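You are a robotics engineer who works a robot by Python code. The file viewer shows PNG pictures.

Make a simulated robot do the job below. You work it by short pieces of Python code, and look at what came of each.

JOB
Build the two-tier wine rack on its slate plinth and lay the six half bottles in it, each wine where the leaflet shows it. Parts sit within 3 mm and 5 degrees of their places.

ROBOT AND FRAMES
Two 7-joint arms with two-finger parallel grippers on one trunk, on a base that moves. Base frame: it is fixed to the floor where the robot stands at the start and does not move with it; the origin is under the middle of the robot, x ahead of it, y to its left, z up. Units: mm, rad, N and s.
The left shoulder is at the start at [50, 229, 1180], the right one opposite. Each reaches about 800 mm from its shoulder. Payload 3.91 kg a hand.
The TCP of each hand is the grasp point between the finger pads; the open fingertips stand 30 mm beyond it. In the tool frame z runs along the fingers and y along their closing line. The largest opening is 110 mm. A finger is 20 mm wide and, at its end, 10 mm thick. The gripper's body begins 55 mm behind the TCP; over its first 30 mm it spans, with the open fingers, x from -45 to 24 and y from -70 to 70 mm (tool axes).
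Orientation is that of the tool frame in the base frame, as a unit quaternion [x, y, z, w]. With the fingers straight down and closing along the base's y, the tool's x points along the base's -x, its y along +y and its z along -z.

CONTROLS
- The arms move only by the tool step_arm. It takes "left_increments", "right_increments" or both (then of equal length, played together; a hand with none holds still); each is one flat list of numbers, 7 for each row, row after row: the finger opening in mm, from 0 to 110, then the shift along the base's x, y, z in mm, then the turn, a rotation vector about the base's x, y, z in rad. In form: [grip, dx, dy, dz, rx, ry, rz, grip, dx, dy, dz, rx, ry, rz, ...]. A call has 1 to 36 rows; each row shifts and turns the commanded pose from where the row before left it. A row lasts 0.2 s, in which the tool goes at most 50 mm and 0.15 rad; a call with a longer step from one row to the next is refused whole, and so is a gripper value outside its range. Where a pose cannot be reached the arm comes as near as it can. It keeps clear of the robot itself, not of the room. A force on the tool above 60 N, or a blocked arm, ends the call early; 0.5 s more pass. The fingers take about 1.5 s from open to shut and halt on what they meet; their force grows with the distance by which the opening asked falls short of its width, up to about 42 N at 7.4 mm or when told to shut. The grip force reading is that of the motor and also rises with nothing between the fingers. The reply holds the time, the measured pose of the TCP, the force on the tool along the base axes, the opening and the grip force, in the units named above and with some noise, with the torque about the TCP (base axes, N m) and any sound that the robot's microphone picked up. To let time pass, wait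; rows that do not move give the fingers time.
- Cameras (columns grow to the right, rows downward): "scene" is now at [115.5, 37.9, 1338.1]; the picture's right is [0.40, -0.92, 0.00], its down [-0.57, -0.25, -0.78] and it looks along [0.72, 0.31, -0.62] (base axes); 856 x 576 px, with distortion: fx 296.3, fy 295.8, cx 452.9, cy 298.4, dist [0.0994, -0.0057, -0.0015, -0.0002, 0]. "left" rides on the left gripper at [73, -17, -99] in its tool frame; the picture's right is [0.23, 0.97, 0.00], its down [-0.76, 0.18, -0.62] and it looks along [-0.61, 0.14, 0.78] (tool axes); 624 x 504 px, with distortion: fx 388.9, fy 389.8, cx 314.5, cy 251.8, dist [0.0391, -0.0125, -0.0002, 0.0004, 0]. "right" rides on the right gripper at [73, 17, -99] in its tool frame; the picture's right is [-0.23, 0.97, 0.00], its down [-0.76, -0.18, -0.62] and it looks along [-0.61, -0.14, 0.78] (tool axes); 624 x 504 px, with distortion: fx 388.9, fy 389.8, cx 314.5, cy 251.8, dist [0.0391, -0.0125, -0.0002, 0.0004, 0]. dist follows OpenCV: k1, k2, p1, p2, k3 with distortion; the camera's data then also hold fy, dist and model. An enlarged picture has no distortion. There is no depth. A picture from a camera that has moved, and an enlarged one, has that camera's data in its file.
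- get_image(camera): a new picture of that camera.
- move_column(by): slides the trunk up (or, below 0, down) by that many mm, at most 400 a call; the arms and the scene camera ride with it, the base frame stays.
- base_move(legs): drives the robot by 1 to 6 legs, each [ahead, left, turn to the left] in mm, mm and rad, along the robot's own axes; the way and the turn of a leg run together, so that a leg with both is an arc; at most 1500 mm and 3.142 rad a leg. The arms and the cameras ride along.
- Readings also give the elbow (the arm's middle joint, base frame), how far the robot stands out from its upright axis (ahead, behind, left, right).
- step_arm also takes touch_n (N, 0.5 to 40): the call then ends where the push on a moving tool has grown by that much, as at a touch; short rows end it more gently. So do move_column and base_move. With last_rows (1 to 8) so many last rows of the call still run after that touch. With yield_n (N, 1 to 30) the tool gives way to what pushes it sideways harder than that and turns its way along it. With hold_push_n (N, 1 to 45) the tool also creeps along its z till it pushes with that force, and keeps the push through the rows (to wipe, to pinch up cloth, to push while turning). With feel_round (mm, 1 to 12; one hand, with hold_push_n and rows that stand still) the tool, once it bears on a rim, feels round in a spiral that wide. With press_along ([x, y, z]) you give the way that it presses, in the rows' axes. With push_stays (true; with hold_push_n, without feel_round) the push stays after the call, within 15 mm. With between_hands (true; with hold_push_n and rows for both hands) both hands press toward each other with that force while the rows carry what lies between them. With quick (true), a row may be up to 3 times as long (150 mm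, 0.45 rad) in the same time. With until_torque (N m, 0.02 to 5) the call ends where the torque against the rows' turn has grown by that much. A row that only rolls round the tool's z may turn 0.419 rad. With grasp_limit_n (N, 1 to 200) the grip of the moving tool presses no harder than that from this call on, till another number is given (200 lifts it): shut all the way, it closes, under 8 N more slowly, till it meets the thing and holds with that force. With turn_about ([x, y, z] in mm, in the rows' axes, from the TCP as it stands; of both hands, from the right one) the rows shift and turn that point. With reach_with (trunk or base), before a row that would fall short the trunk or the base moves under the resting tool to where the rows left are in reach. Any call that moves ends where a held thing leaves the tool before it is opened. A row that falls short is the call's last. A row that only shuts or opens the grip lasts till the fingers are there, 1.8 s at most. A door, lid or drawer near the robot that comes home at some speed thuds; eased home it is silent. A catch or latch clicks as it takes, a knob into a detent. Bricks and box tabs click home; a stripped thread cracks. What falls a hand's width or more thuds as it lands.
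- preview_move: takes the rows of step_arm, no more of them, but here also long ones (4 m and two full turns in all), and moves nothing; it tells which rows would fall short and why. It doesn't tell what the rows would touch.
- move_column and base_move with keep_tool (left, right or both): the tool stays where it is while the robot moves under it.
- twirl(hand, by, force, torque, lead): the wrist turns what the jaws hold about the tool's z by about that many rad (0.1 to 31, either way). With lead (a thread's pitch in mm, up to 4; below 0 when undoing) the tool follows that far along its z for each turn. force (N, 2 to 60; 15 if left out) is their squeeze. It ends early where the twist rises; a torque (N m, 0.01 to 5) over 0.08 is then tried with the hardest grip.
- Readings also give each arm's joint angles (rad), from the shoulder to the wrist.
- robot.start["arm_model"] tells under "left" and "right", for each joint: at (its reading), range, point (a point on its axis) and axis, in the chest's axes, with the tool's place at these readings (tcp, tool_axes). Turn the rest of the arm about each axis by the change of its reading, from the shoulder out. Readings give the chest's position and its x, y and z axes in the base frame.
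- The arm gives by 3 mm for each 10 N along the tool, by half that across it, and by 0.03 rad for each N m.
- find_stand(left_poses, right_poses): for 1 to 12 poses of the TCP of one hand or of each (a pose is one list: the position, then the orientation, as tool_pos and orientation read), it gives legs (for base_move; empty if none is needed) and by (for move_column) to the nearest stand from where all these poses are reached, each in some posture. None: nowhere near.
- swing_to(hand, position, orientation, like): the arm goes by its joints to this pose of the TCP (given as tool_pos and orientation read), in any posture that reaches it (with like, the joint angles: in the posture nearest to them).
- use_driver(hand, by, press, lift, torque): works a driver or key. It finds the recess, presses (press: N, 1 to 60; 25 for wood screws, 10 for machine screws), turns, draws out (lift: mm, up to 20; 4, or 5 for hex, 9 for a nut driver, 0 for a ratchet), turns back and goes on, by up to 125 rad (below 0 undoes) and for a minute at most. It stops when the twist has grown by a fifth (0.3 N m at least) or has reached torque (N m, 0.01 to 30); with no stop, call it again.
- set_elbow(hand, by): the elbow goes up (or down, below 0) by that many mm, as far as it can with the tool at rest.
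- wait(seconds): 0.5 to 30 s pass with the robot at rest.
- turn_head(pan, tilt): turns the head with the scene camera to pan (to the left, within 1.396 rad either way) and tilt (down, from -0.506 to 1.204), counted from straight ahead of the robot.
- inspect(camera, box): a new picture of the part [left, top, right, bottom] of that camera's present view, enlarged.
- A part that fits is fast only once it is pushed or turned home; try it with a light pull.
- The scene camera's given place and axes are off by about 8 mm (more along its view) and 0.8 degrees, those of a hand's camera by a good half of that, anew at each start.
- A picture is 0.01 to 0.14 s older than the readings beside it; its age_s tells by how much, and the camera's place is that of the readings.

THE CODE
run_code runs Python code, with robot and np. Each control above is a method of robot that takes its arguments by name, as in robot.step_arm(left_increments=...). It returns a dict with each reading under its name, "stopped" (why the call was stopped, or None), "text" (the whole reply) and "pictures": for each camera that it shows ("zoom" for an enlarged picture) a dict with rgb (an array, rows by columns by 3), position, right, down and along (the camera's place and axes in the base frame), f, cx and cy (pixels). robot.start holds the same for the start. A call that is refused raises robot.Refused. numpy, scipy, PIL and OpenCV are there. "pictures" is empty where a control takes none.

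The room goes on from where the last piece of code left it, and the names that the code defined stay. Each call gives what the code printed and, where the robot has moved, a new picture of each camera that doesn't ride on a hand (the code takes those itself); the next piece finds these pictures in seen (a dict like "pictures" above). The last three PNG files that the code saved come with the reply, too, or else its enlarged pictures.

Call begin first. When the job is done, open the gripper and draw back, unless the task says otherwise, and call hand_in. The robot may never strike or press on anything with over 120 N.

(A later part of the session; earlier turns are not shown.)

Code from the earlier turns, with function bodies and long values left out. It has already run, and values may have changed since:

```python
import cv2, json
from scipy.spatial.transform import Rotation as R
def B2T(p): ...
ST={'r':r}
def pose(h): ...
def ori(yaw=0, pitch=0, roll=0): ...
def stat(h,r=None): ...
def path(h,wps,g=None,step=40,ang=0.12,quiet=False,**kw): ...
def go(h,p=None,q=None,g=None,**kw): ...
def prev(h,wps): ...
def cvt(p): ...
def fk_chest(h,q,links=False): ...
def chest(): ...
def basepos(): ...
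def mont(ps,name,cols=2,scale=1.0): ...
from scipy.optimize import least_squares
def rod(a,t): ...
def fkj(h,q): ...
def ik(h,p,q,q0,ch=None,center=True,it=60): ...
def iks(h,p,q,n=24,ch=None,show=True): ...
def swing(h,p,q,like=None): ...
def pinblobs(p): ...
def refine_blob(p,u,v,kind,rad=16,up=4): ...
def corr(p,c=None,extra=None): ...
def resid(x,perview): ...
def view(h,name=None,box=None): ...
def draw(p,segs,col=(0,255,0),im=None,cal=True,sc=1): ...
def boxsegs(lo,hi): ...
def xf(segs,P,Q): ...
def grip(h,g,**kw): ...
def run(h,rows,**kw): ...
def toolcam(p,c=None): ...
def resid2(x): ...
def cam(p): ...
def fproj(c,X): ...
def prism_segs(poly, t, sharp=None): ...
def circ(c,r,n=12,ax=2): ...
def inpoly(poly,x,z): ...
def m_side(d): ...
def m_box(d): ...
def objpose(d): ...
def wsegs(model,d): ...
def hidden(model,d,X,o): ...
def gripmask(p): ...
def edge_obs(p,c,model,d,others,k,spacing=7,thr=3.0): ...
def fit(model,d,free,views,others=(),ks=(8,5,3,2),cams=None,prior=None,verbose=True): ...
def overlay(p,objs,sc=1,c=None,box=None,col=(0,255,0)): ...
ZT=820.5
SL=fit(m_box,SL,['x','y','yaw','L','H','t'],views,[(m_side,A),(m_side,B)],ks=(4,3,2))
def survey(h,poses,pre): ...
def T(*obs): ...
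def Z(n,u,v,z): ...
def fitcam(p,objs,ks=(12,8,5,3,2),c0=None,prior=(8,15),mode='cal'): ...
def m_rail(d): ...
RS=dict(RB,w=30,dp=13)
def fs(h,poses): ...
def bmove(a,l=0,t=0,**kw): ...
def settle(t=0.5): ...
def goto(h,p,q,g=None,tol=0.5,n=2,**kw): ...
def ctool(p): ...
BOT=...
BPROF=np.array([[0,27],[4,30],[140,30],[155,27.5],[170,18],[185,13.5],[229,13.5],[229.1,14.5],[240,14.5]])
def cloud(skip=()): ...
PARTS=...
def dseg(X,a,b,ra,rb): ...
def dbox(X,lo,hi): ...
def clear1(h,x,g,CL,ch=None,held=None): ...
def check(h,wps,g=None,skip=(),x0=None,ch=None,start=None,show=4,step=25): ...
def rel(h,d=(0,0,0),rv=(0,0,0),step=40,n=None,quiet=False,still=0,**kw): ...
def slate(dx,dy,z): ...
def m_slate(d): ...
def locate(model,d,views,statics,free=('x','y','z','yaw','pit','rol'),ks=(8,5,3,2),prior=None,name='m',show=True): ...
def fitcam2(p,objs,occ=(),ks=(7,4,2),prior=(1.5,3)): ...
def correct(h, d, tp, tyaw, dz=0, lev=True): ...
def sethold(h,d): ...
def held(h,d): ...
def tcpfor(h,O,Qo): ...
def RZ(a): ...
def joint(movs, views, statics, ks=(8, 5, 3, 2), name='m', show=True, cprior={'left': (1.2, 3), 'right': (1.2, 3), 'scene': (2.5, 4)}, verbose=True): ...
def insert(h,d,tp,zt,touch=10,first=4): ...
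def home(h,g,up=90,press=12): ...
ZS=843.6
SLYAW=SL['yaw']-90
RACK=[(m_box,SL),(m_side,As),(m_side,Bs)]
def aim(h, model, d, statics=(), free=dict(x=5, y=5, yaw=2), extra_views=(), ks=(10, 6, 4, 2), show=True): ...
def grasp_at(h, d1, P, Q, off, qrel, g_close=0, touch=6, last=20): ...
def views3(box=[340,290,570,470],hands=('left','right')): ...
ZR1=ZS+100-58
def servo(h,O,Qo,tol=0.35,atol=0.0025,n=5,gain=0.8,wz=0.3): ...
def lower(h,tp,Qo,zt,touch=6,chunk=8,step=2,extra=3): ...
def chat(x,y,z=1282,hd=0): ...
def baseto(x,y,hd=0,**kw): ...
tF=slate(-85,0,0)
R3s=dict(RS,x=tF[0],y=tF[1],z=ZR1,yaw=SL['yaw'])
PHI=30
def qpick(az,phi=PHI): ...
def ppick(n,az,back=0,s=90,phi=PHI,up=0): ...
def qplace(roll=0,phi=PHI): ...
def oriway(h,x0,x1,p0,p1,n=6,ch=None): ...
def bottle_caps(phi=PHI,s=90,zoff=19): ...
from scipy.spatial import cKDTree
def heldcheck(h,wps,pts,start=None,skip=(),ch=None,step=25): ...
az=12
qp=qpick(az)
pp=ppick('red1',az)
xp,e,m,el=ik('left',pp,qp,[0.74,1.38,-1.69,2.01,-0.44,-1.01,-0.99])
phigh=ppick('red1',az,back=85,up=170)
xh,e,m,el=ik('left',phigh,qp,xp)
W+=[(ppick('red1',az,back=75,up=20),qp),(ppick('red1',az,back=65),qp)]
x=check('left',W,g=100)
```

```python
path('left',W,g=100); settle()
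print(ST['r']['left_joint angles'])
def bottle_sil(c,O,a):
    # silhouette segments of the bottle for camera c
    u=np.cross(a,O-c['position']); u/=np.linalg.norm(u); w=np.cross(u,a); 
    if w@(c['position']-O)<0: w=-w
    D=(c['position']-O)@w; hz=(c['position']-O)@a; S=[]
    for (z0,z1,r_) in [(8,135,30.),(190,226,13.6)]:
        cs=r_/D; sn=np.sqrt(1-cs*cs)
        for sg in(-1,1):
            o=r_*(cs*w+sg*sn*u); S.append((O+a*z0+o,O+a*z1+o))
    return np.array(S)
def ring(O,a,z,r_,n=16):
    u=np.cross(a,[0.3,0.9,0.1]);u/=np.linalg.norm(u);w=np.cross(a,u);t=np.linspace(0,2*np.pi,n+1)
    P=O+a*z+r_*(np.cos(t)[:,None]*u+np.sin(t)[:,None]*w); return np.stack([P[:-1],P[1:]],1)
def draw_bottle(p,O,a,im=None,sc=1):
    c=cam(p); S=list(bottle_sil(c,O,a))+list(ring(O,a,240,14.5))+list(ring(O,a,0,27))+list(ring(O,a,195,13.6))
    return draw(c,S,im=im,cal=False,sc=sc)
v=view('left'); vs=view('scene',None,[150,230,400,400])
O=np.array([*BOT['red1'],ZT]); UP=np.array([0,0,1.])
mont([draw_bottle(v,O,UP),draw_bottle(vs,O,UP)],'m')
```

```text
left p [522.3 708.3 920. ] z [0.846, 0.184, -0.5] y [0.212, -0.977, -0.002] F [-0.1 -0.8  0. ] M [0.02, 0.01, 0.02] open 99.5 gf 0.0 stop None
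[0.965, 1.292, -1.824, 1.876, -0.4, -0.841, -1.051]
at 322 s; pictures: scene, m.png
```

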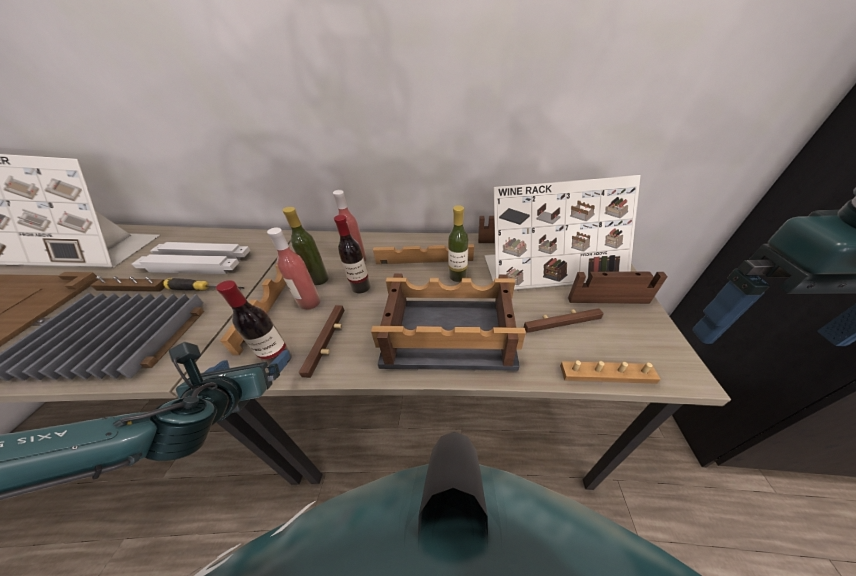

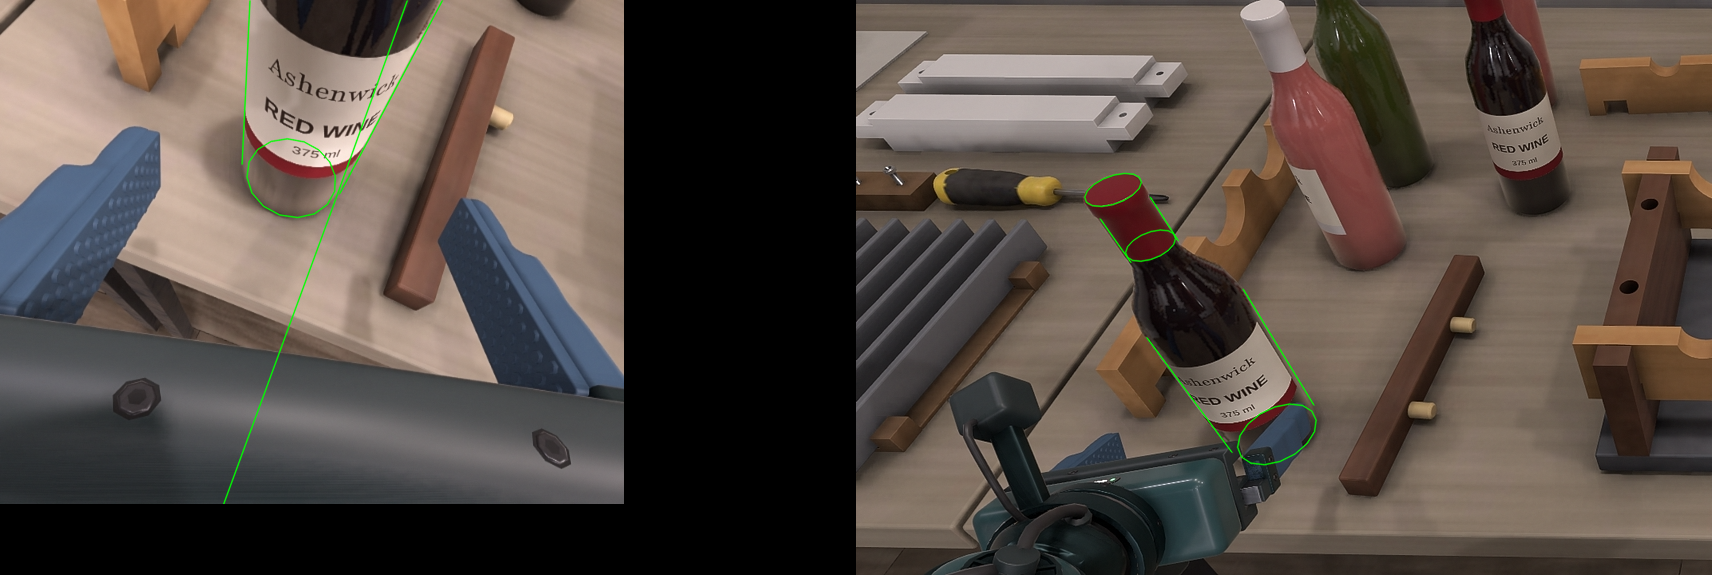

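```python
def fit_bottle_xy(p,xy,ks=(10,5,3),thr=3):
    c=cam(p); x=np.array(xy,float); fl=cv2.GaussianBlur(np.sqrt(p['rgb'].astype(np.float32)+8)*16,(0,0),0.7); gm=gripmask(p); Hh,W=gm.shape
    def pts(x):
        S=bottle_sil(c,np.array([x[0],x[1],ZT]),UP)[:2]; t=np.linspace(0.2,1,30)[:,None]
        X=np.concatenate([a+(b-a)*t for a,b in S]); return fproj(c,X),fproj(c,X+UP)
    for k in ks:
        uv,uv2=pts(x); tg=uv2-uv; tg/=np.linalg.norm(tg,axis=1)[:,None]; nr=np.stack([-tg[:,1],tg[:,0]],1)
        ok=(uv[:,0]>k+3)&(uv[:,0]<W-k-4)&(uv[:,1]>k+3)&(uv[:,1]<Hh-k-4); ok[ok]&=~gm[uv[ok,1].astype(int),uv[ok,0].astype(int)]
        off=np.arange(-k-1,k+1.01,.5); Pn=(uv[:,None]+nr[:,None]*off[None,:,None]).astype(np.float32)
        prof=cv2.remap(fl,Pn[...,0],Pn[...,1],cv2.INTER_LINEAR); g=np.linalg.norm(prof[:,2:]-prof[:,:-2],axis=2); j=g.argmax(1); ok&=g.max(1)>thr
        pos=uv+nr*off[1:-1][j][:,None]
        s=least_squares(lambda y:np.r_[((pts(y)[0]-pos)*nr).sum(1)[ok],(y-xy)/3],x,loss='cauchy',f_scale=1); x=s.x
    print('  bottle',x,'n',ok.sum(),'med %.2f'%np.median(np.abs(s.fun))); return x
def grab_bottle(h,n,az,phi=PHI,s=90):
    v=view(h); xy=fit_bottle_xy(v,np.array(BOT[n],float)); P,Q=ctool(v); P0,Q0=pose(h)
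    off=(P0-P); qp=qpick(az,phi)
    tgt=np.array([xy[0],xy[1],ZT+s])-qp.apply([0,0,19])+off*[1,1,0.5]
    hz=np.array([np.cos(np.radians(az)),np.sin(np.radians(az)),0])
    go(h,tgt-hz*25,qp,step=15,quiet=True)
    r=go(h,tgt,qp,step=8,touch_n=4)
    if r['stopped']: return False
    P1,Q1=pose(h); print('  miss',Q1.inv().apply(P1-tgt))
    grip(h,72); grip(h,0); settle(); stat(h)
    P1,Q1=pose(h); O=np.array([xy[0],xy[1],ZT])+off*[1,1,0.5]
    o=Q1.inv().apply(O-P1); a=Q1.inv().apply(UP); o[1]=0; a[1]=0; a/=np.linalg.norm(a)
    HB[h]=(o,a); print('  in hand',o,a.round(3).tolist()); return True
HB={}
ok=grab_bottle('left','red1',az)
if ok:
    rel('left',[0,0,20],step=7); r=settle(1.0); stat('left')
    P,Q=pose('left'); F=B2T(r['left_contact_force']); M=B2T(r['left_moment']); print('com offset',np.cross(F,M)/(F@F)*1000)
v=view('left'); vs=view('scene',None,[150,230,400,400]); mont([v,vs],'m')
```

```text
bottle [607.4 726.1] n 42 med 0.41
left p [590.9 724.7 919.9] z [0.846, 0.179, -0.502] y [0.206, -0.979, -0.001] F [ 0.8 -0.2 -0.4] M [-0.03, 0.01, -0.01] open 99.5 gf 0.0 stop None
  miss [ 0.4 -0.4  1. ]
left p [590.9 724.3 920.1] z [0.846, 0.182, -0.502] y [0.211, -0.977, 0.002] F [-0.5 -2.5 -1. ] M [-0.03, 0.0, -0.09] open 59.0 gf 41.3 stop None
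  in hand [-78.4   0.   63.2] [0.865, 0.0, -0.502]
left p [590.9 724.7 939.5] z [0.846, 0.182, -0.502] y [0.211, -0.977, 0.002] F [-0.1  0.3 -6.4] M [0.02, 0.08, -0.02] open 59.0 gf 41.9 stop None
left p [591.  724.6 939.5] z [0.845, 0.184, -0.503] y [0.213, -0.977, -0.0] F [ 0.1 -0.5 -7.2] M [-0.05, 0.12, 0.01] open 59.0 gf 42.1 stop None
com offset [16.   7.  -0.2]
at 330 s; pictures: scene, m.png
```

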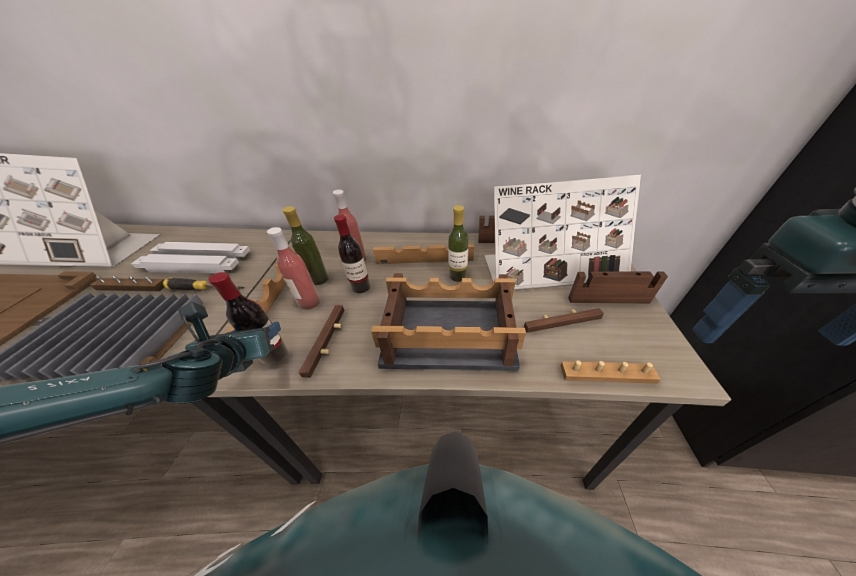

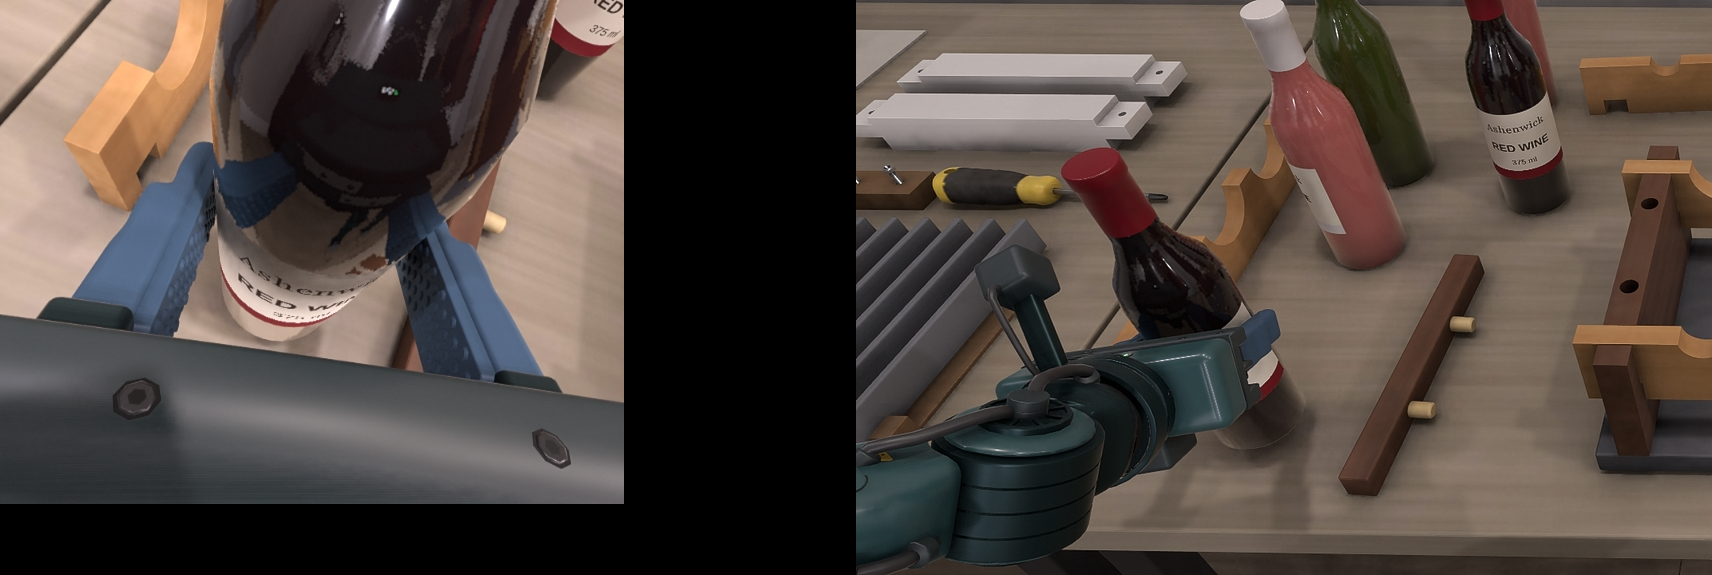

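```python
del BOT['red1']
BP=bottle_caps()
qpl=qplace(20)
p_up=np.array([590,690,1085.]); p_end=np.array([590,450,1120.])
x1,e,m,el=ik('left',p_up,qp,ST['r']['left_joint angles'],center=False); print(x1,e,m)
x2,e,m,el=ik('left',p_end,qplace(0),[1.3,0.5,-1.6,1.7,0.8,-1.5,1.2]); print(x2,e,m)
W=[(np.array([591,724,1000.]),qp),(p_up,qp)]+oriway('left',x1,x2,p_up,p_end,6)
x=check('left',W,g=60); heldcheck('left',W,BP); r=prev('left',W)
```

```text
[ 1.4  1.4 -1.8  2.   0.3 -0.9 -1.6] 1.8607847448571119e-13 0.48421296976210426
[ 1.6  0.7 -1.6  1.9  1.1 -1.3  1.2] 1.5913716594885867e-13 0.6233262386111353
-> [ 591.  724. 1000.] err 0.0 margin 0.68 j [1.25, 1.31, -1.82, 1.84, -0.03, -0.71, -1.37] elb [ 207.  822. 1247.] [('R2', 'fing', 80), ('capL', 'fing', 102), ('table', 'any', 115), ('rose1', 'fing', 146)]
-> [ 590.  690. 1085.] err 0.0 margin 0.48 j [1.43, 1.36, -1.77, 2.03, 0.27, -0.87, -1.64] elb [ 198.  827. 1267.] [('R2', 'fing', 135), ('rose1', 'fing', 156), ('capL', 'fing', 159), ('R3', 'body', 174)]
-> [ 590.   650.  1090.8] err 0.0 margin 0.44 j [1.4, 1.28, -1.68, 2.07, 0.39, -0.99, -1.16] elb [ 220.  819. 1263.] [('rose1', 'fing', 172), ('R3', 'body', 186), ('B', 'body', 193), ('R2', 'fing', 205)]
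-> [ 590.   610.  1096.7] err 0.0 margin 0.43 j [1.37, 1.19, -1.58, 2.09, 0.52, -1.11, -0.69] elb [ 245.  808. 1256.] [('R3', 'fing', 173), ('rose1', 'fing', 182), ('B', 'fing', 187), ('capL', 'fing', 204)]
-> [ 590.   570.  1102.5] err 0.0 margin 0.43 j [1.34, 1.09, -1.47, 2.08, 0.64, -1.22, -0.24] elb [ 273.  792. 1247.] [('R3', 'fing', 133), ('B', 'fing', 144), ('rose1', 'fing', 194), ('capL', 'fing', 206)]
-> [ 590.   530.  1108.3] err 0.0 margin 0.44 j [1.31, 0.97, -1.36, 2.04, 0.76, -1.34, 0.21] elb [ 301.  771. 1236.] [('R3', 'fing', 121), ('B', 'fing', 127), ('rose1', 'fing', 208), ('R1', 'fing', 209)]
-> [ 590.   490.  1114.2] err 0.0 margin 0.48 j [1.28, 0.83, -1.26, 1.98, 0.85, -1.46, 0.64] elb [ 329.  743. 1224.] [('R3', 'fing', 120), ('B', 'fing', 124), ('R1', 'fing', 208), ('slate', 'fing', 219)]
-> [ 590.  450. 1120.] err 0.0 margin 0.42 j [1.25, 0.69, -1.17, 1.89, 0.92, -1.58, 1.06] elb [ 356.  708. 1212.] [('R3', 'fing', 133), ('B', 'fing', 133), ('R1', 'fing', 211), ('slate', 'fing', 234)]
   held -> [ 591.  724. 1000.] [('table', 39), ('capL', 55), ('R2', 66), ('rose1', 136)]
   held -> [ 590.  690. 1085.] [('R2', 89), ('capL', 91), ('table', 101), ('rose1', 136)]
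   held -> [ 590.   650.  1090.8] [('R3', 129), ('B', 144), ('capL', 144), ('rose1', 146)]
   held -> [ 590.   610.  1096.7] [('R3', 100), ('B', 112), ('capL', 149), ('R1', 156)]
   held -> [ 590.   570.  1102.5] [('R3', 94), ('B', 101), ('R1', 144), ('slate', 183)]
   held -> [ 590.   530.  1108.3] [('B', 103), ('R3', 106), ('R1', 143), ('slate', 199)]
   held -> [ 590.   490.  1114.2] [('B', 119), ('R3', 124), ('R1', 147), ('red2', 201)]
   held -> [ 590.  450. 1120.] [('R3', 126), ('B', 127), ('R1', 149), ('red2', 202)]
every row is in reach
at 330 s; pictures: scene
```

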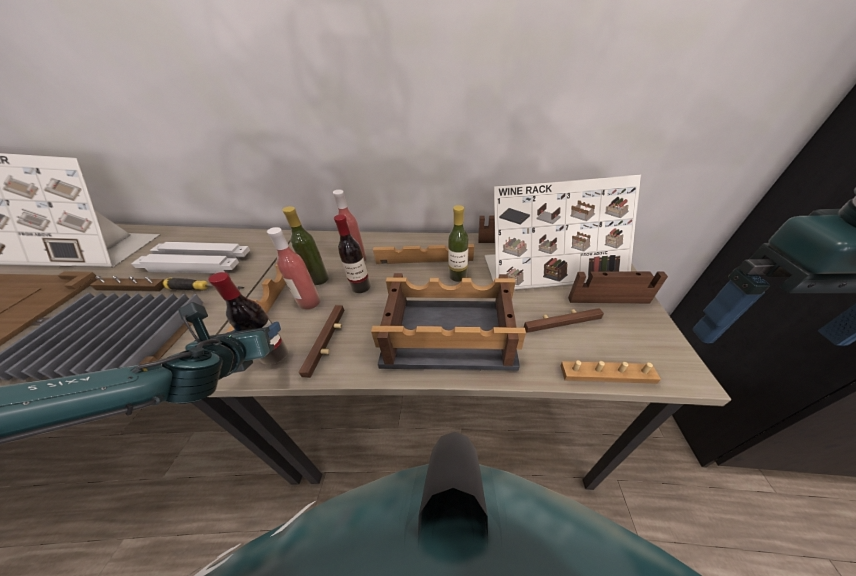

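```python
path('left',W,step=25,ang=0.1); r=settle(1.0); stat('left')
F=B2T(r['left_contact_force']); M=B2T(r['left_moment']); print('com offset',np.cross(F,M)/(F@F)*1000, ST['r']['left_joint angles'])
baseto(180,300)
ZB1=ZS+100.5
def bottle_tcp(h,dy,z,roll):
    o,a=HB[h]; at=RZ(SLYAW).apply([-1,0,0]); phi=np.degrees(np.arctan2(-a[2],a[0]))
    Q=qplace(roll,phi); O=slate(125,dy,z); return O-Q.apply(o),Q
p1,q1=bottle_tcp('left',85,ZB1+45,20); print(p1)
W=[(np.array([p1[0],p1[1],1080]),q1),(p1,q1)]
x=check('left',W+[(p1-[0,0,45],q1)],g=66); heldcheck('left',W,BP); r=prev('left',W+[(p1-[0,0,45],q1)])
```

```text
left p [ 589.4  450.5 1121.5] z [0.499, -0.006, -0.866] y [0.015, 1.0, 0.001] F [ 0.8  0.1 -6.6] M [0.01, 0.04, 0.04] open 59.0 gf 41.7 stop None
left p [ 588.9  451.3 1121.4] z [0.497, -0.009, -0.868] y [0.02, 1.0, 0.001] F [-0.3  0.  -6.7] M [-0.01, 0.06, 0.01] open 59.0 gf 41.8 stop None
com offset [ 8.6  1.5 -0.4] [1.262, 0.689, -1.171, 1.894, 0.935, -1.587, 1.058]
base [ 177.8  300.3 1281.5] hd -0.5 dt 1.5 None []
[ 706.4  389.6 1003.5]
-> [ 706.4  389.6 1080. ] err 0.0 margin 0.20 j [1.32, 0.37, -1.41, 1.71, 0.73, -1.81, 1.11] elb [ 518.  620. 1210.] [('R1', 'fing', 102), ('B', 'fing', 118), ('R3', 'fing', 142), ('red2', 'fing', 174)]
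-> [ 706.4  389.6 1003.5] err 0.0 margin 0.23 j [1.2, 0.36, -1.5, 1.64, 0.62, -1.68, 1.16] elb [ 508.  617. 1176.] [('R1', 'fing', 38), ('B', 'fing', 42), ('R3', 'cam', 75), ('table', 'any', 138)]
-> [706.4 389.6 958.5] err 0.0 margin 0.37 j [1.14, 0.34, -1.55, 1.57, 0.55, -1.59, 1.18] elb [ 502.  612. 1156.] [('B', 'fing', 0), ('R1', 'fing', 28), ('R3', 'cam', 30), ('table', 'any', 93)]
   held -> [ 706.4  389.6 1080. ] [('R1', 95), ('B', 98), ('R3', 105), ('white2', 136)]
   held -> [ 706.4  389.6 1003.5] [('R1', 24), ('B', 32), ('R3', 33), ('slate', 115)]
every row is in reach
at 341 s; pictures: scene
```

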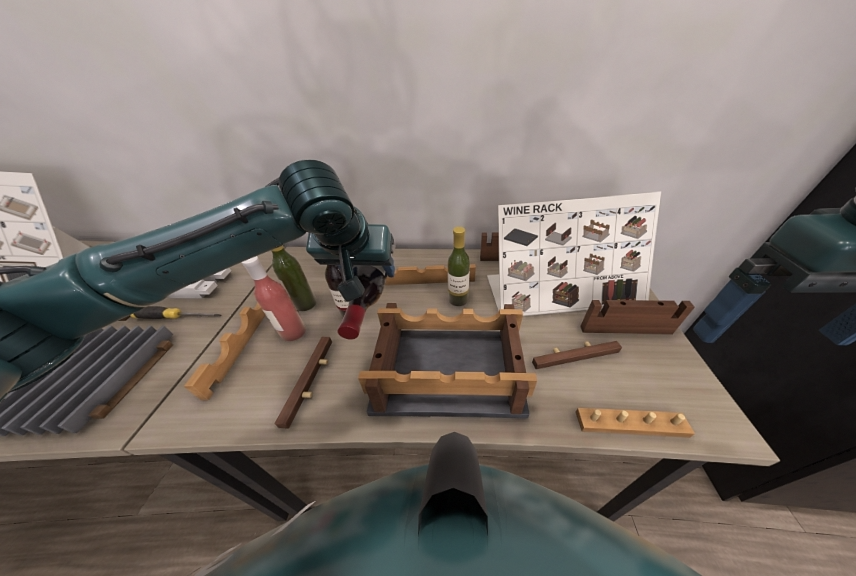

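```python
ROLL=32
p1,q1=bottle_tcp('left',85,ZB1+20,ROLL)
W=[(np.array([p1[0],p1[1],1080]),q1),(p1,q1)]
x=check('left',W+[(p1-[0,0,20],q1)],g=68); r=prev('left',W+[(p1-[0,0,20],q1)])
qo=ori(80,15)
WO=[([580,0,1160],ori(45)),([630,70,1085],qo)]
check('right',WO)
path('left',W,step=20); goto('left',p1,q1)
path('right',WO); settle()
V=[view('scene',None,[340,270,570,450]),view('right')]
joint([],V,RACK,ks=(8,5,3,2),show=False)
def held_bottle(h):
    P,Q=pose(h); o,a=HB[h]; return P+Q.apply(o),Q.apply(a)
O,a=held_bottle('left'); print(O,a.round(3).tolist(),slate(125,85,ZB1))
mont([draw_bottle(p,O,a) for p in V],'m')
```

```text
-> [ 706.4  386.7 1080. ] err 0.0 margin 0.08 j [1.36, 0.27, -1.51, 1.63, 0.69, -1.92, 1.06] elb [ 528.  590. 1219.] [('R1', 'fing', 97), ('B', 'fing', 112), ('R3', 'fing', 136), ('red2', 'fing', 171)]
-> [706.4 386.7 977.1] err 0.0 margin 0.11 j [1.21, 0.24, -1.63, 1.51, 0.56, -1.76, 1.13] elb [ 516.  581. 1171.] [('B', 'fing', 26), ('R1', 'fing', 28), ('R3', 'cam', 40), ('table', 'any', 106)]
-> [706.4 386.7 957.1] err 0.0 margin 0.29 j [1.18, 0.23, -1.65, 1.47, 0.53, -1.72, 1.15] elb [ 513.  578. 1163.] [('B', 'fing', 8), ('R3', 'cam', 20), ('R1', 'fing', 28), ('table', 'any', 86)]
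every row is in reach
-> [ 580.    0. 1160.] err 0.0 margin 0.15 j [1.56, 1.14, -1.33, 1.98, 1.66, -1.78, 0.05] elb [ 369. -205. 1284.] [('R3', 'fing', 211), ('A', 'fing', 216), ('C', 'fing', 270), ('R1', 'fing', 284)]
-> [ 630.   70. 1085.] err 0.0 margin 0.29 j [1.36, 1.01, -1.35, 1.85, 1.62, -1.42, -0.59] elb [ 402. -183. 1248.] [('R3', 'fing', 124), ('A', 'fing', 130), ('R1', 'fing', 143), ('C', 'fing', 198)]
left p [705.1 386.4 975.7] z [0.509, 0.45, -0.734] y [0.008, 0.85, 0.527] F [-0.1 -0.5 -6.8] M [-0.07, 0.04, -0.03] open 59.0 gf 42.4 stop None
left p [706.3 386.9 975.8] z [0.51, 0.455, -0.731] y [0.011, 0.845, 0.534] F [-0.5  0.3 -6.8] M [-0.09, 0.06, 0.0] open 59.0 gf 41.6 stop None
right p [ 628.8   68.9 1083.3] z [0.043, 0.253, -0.966] y [-0.984, 0.176, 0.003] F [ 0.1  0.6 -0.2] M [0.01, -0.04, 0.01] open 110.1 gf 0.0 stop None
 cams [[0.2, -0.9, -0.3, 1.3, -0.1, 0.6], [1.7, 0.8, 1.0, -4.5, 0.6, 0.6]] med 0.25 n 1317
[806.2 393.9 963.1] [-1.0, 0.014, -0.002] [806.  393.4 944.1]
at 350 s; pictures: scene, m.png
```

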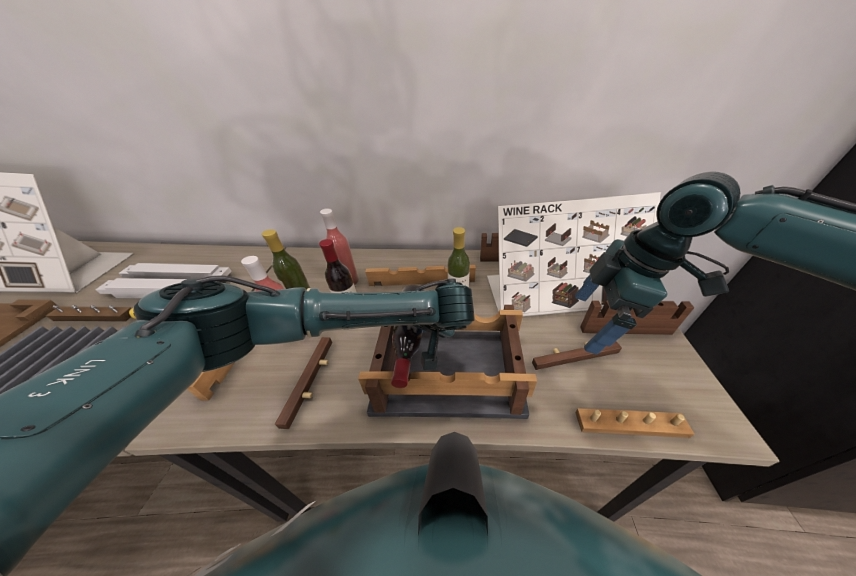

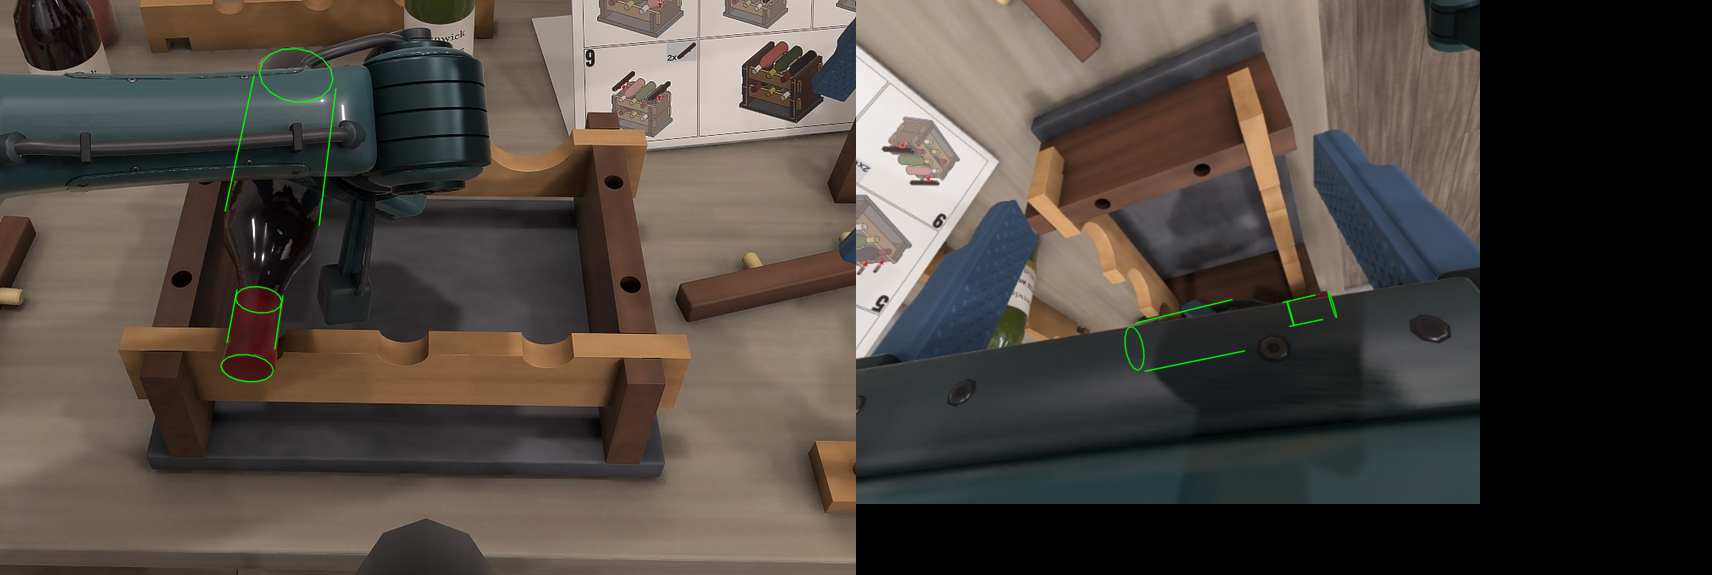

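```python
qo=ori(85,32); check('right',[([590,110,1070],qo)])
go('right',[590,110,1070],qo); settle()
def zoom_on(h,X,half):
    p=view(h); u,v=fproj(cam(p),np.array(X,float))[0]; Hh,W=p['rgb'].shape[:2]
    hw=half; hh=half*Hh/W
    u=np.clip(u,hw,W-hw); v=np.clip(v,hh,Hh-hh)
    return view(h,None,[u-hw,v-hh,u+hw,v+hh])
def look_neck(O,a,obs=('right',),sbox=[340,270,570,450],statics=None):
    V=[view('scene',None,sbox)]+[view(h) for h in obs]
    joint([],V,statics or RACK,ks=(8,5,3,2),show=False)
    Zs=[zoom_on('scene',O+a*215,40)]+[zoom_on(h,O+a*200,90) for h in obs]
    for z,p in zip(Zs,V): z['extra']=p['extra']
    return V,Zs
V,Zs=look_neck(O,a)
mont([draw_bottle(p,O,a) for p in V+Zs],'m')
```

```text
-> [ 590.  110. 1070.] err 0.0 margin 0.52 j [1.18, 1.11, -1.28, 1.99, 1.75, -1.15, -0.72] elb [ 366. -201. 1230.] [('A', 'fing', 106), ('R3', 'fing', 109), ('R1', 'fing', 139), ('slate', 'fing', 198)]
right p [ 591.   113.3 1071.3] z [0.051, 0.531, -0.846] y [-0.996, 0.089, -0.005] F [-1.3 -0.  -0.3] M [0.0, 0.0, -0.03] open 110.1 gf 0.0 stop None
 cams [[0.1, -1.0, -0.4, 1.3, -0.4, 0.7], [1.3, 0.7, 0.5, -3.4, -0.6, 1.6]] med 0.23 n 1399
at 352 s; pictures: scene, m.png
```

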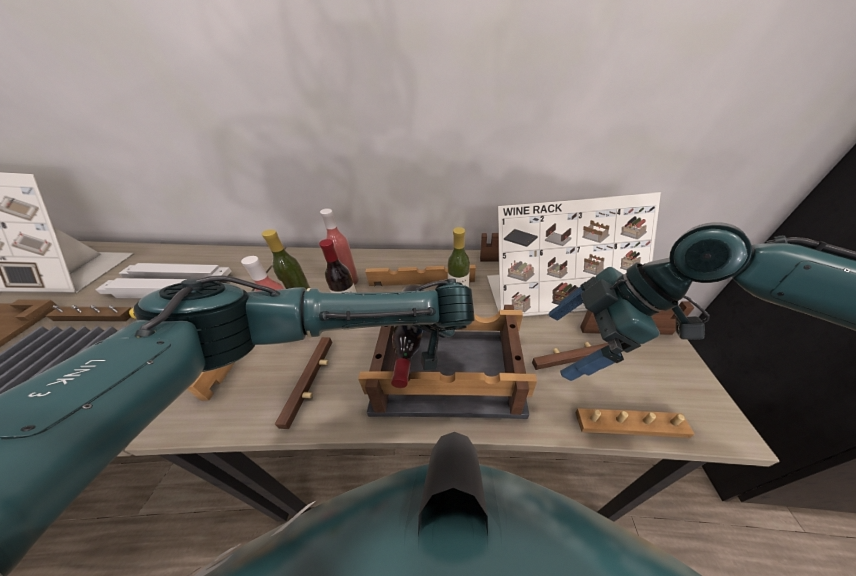

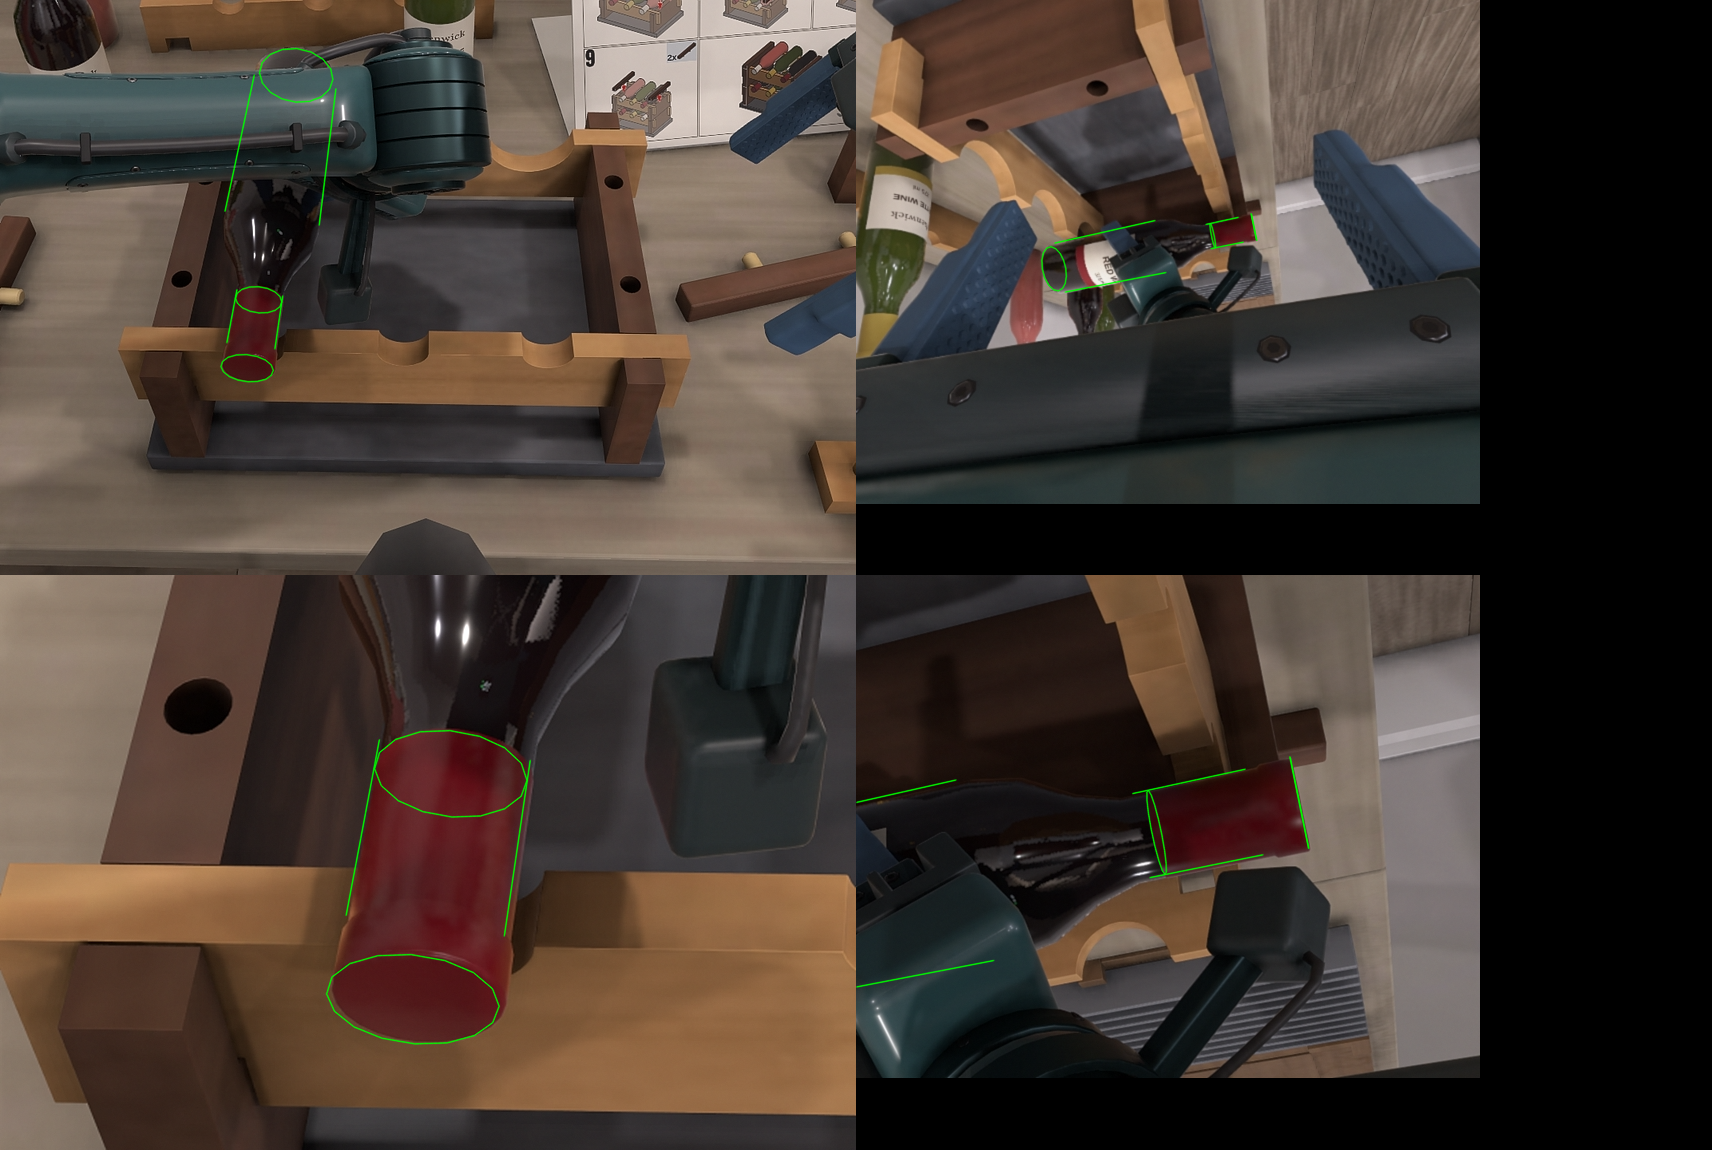

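```python
def set_bottle(h,dy,zb,dx=0):
    tgt=slate(125+dx,dy,zb); F0=B2T(settle()[h+'_contact_force'])
    for i in range(8):
        O,a=held_bottle(h); G=O+a*90; Gt=tgt+RZ(SLYAW).apply([-90,0,0]); e=Gt-G; rem=-e[2]
        rv=np.cross(a,RZ(SLYAW).apply([-1,0,0]))*0.6
        F=B2T(ST['r'][h+'_contact_force']); free=np.linalg.norm((F-F0)[:2])<2.5
        dz=min(9,max(rem-2,0)) if rem>3.5 else max(rem+2.5,1.5)
        r=rel(h,[e[0]*.6*free,e[1]*.6*free,-dz],rv*free,step=2,touch_n=7,quiet=True)
        F=B2T(settle()[h+'_contact_force']); O,a=held_bottle(h)
        print('   err',O+a*90-Gt,'F',F,'M',np.round(B2T(ST['r'][h+'_moment']),2).tolist())
        if F[2]-F0[2]>4.5 or (r['stopped'] and rem<4) or (O+a*90-Gt)[2]<-3: break
        if r['stopped']: print('early stop'); return False
    return True
ok=set_bottle('left',85,ZB1)
```

```text
err [ 0.5 -0.8 12.5] F [-0.4  0.4 -6.2] M [-0.04, 0.04, -0.01]
   err [0.8 1.4 1.1] F [ 0.7  0.2 -6.2] M [-0.06, 0.02, -0.02]
  >> stopped in row 2 (left hand): the force on the tool changed by as much as was asked; the commanded pose now lies on the row's line, as far along as the tool got
   err [-0.3  0.7  1.2] F [-0.3  0.4 -6. ] M [-0.02, 0.17, -0.07]
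at 358 s; pictures: scene
```

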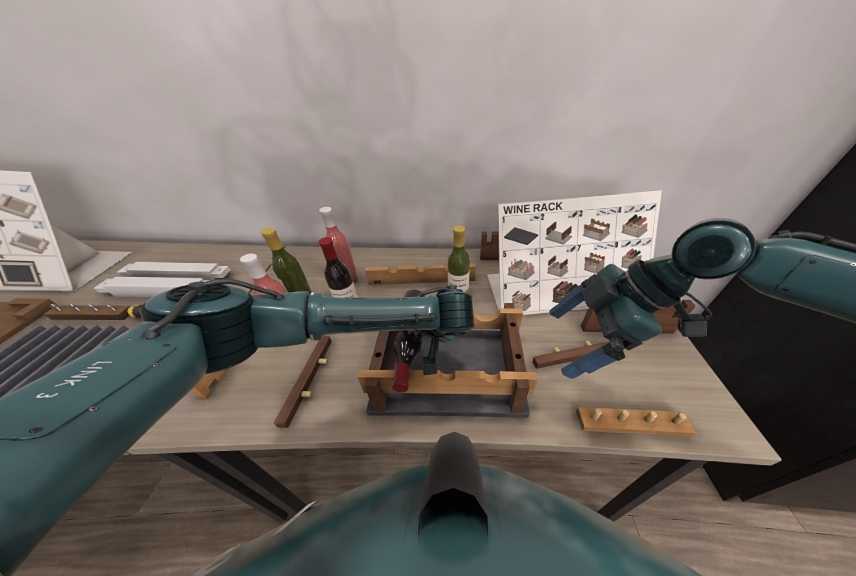

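```python
def unload(h,target=-1.0,n=5):
    for i in range(n):
        F=B2T(settle()[h+'_contact_force']); O,a=held_bottle(h)
        print('   F',F,'M',np.round(B2T(ST['r'][h+'_moment']),2).tolist(),'O',O)
        if F[2]>target-1: break
        rel(h,[0,0,-min(2,max(0.8,(target-F[2])*0.3))],quiet=True)
unload('left')
```

```text
F [-0.2 -0.5 -6. ] M [-0.06, 0.13, -0.06] O [805.7 394.3 945.4]
   F [ 1.6 -0.2 -1. ] M [0.01, 0.18, -0.06] O [805.9 394.  945.3]
at 360 s; pictures: scene
```

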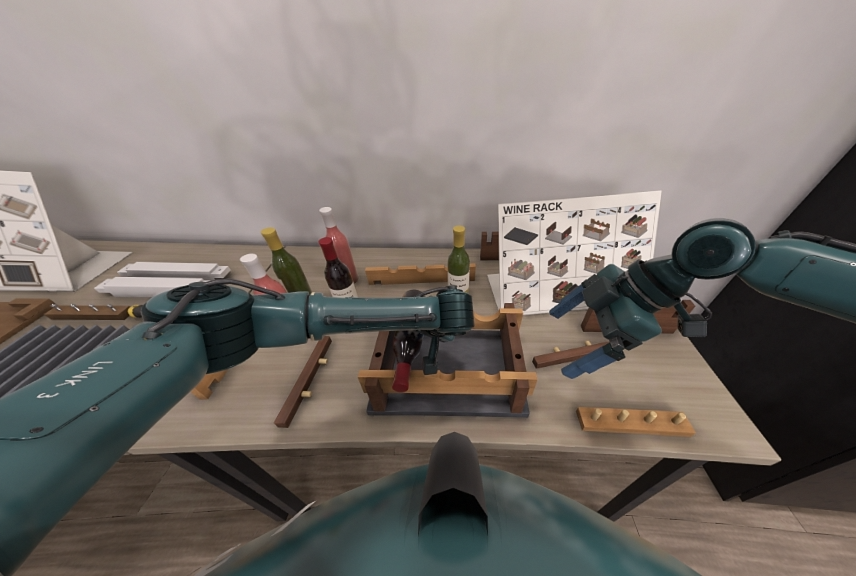

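```python
def leave_bottle(h,roll,g=70,d=70):
    grip(h,g); settle(); stat(h)
    u=(RZ(SLYAW)*R.from_euler('x',roll,degrees=True)).apply([0,0,1])
    rel(h,u*d,step=10)
leave_bottle('left',ROLL)
go('left',[640,480,1130],qplace(0),step=30); settle()
O=slate(125,85,ZB1); a=RZ(SLYAW).apply([-1,0,0])
V,Zs=look_neck(O,a)
mont([draw_bottle(p,O,a) for p in V+Zs],'m')
```

```text
left p [705.3 386.7 957.2] z [0.505, 0.459, -0.731] y [0.006, 0.845, 0.535] F [ 0.3  0.4 -0.1] M [0.0, 0.0, 0.01] open 70.1 gf 0.1 stop None
left p [ 706.8  349.1 1015.3] z [0.505, 0.459, -0.731] y [0.006, 0.845, 0.535] F [-0.2  0.3 -0.9] M [-0.05, 0.02, 0.02] open 70.1 gf 0.0 stop None
left p [ 638.6  479.7 1130.9] z [0.499, -0.007, -0.867] y [0.018, 1.0, 0.002] F [ 0.1 -0.4 -0.2] M [-0.01, -0.03, -0.02] open 70.1 gf 0.0 stop None
 cams [[-0.1, -1.3, -0.2, 1.7, -0.5, 0.8], [1.2, 0.7, 0.5, -3.5, -0.5, 1.3]] med 0.25 n 1561
at 366 s; pictures: scene, m.png
```

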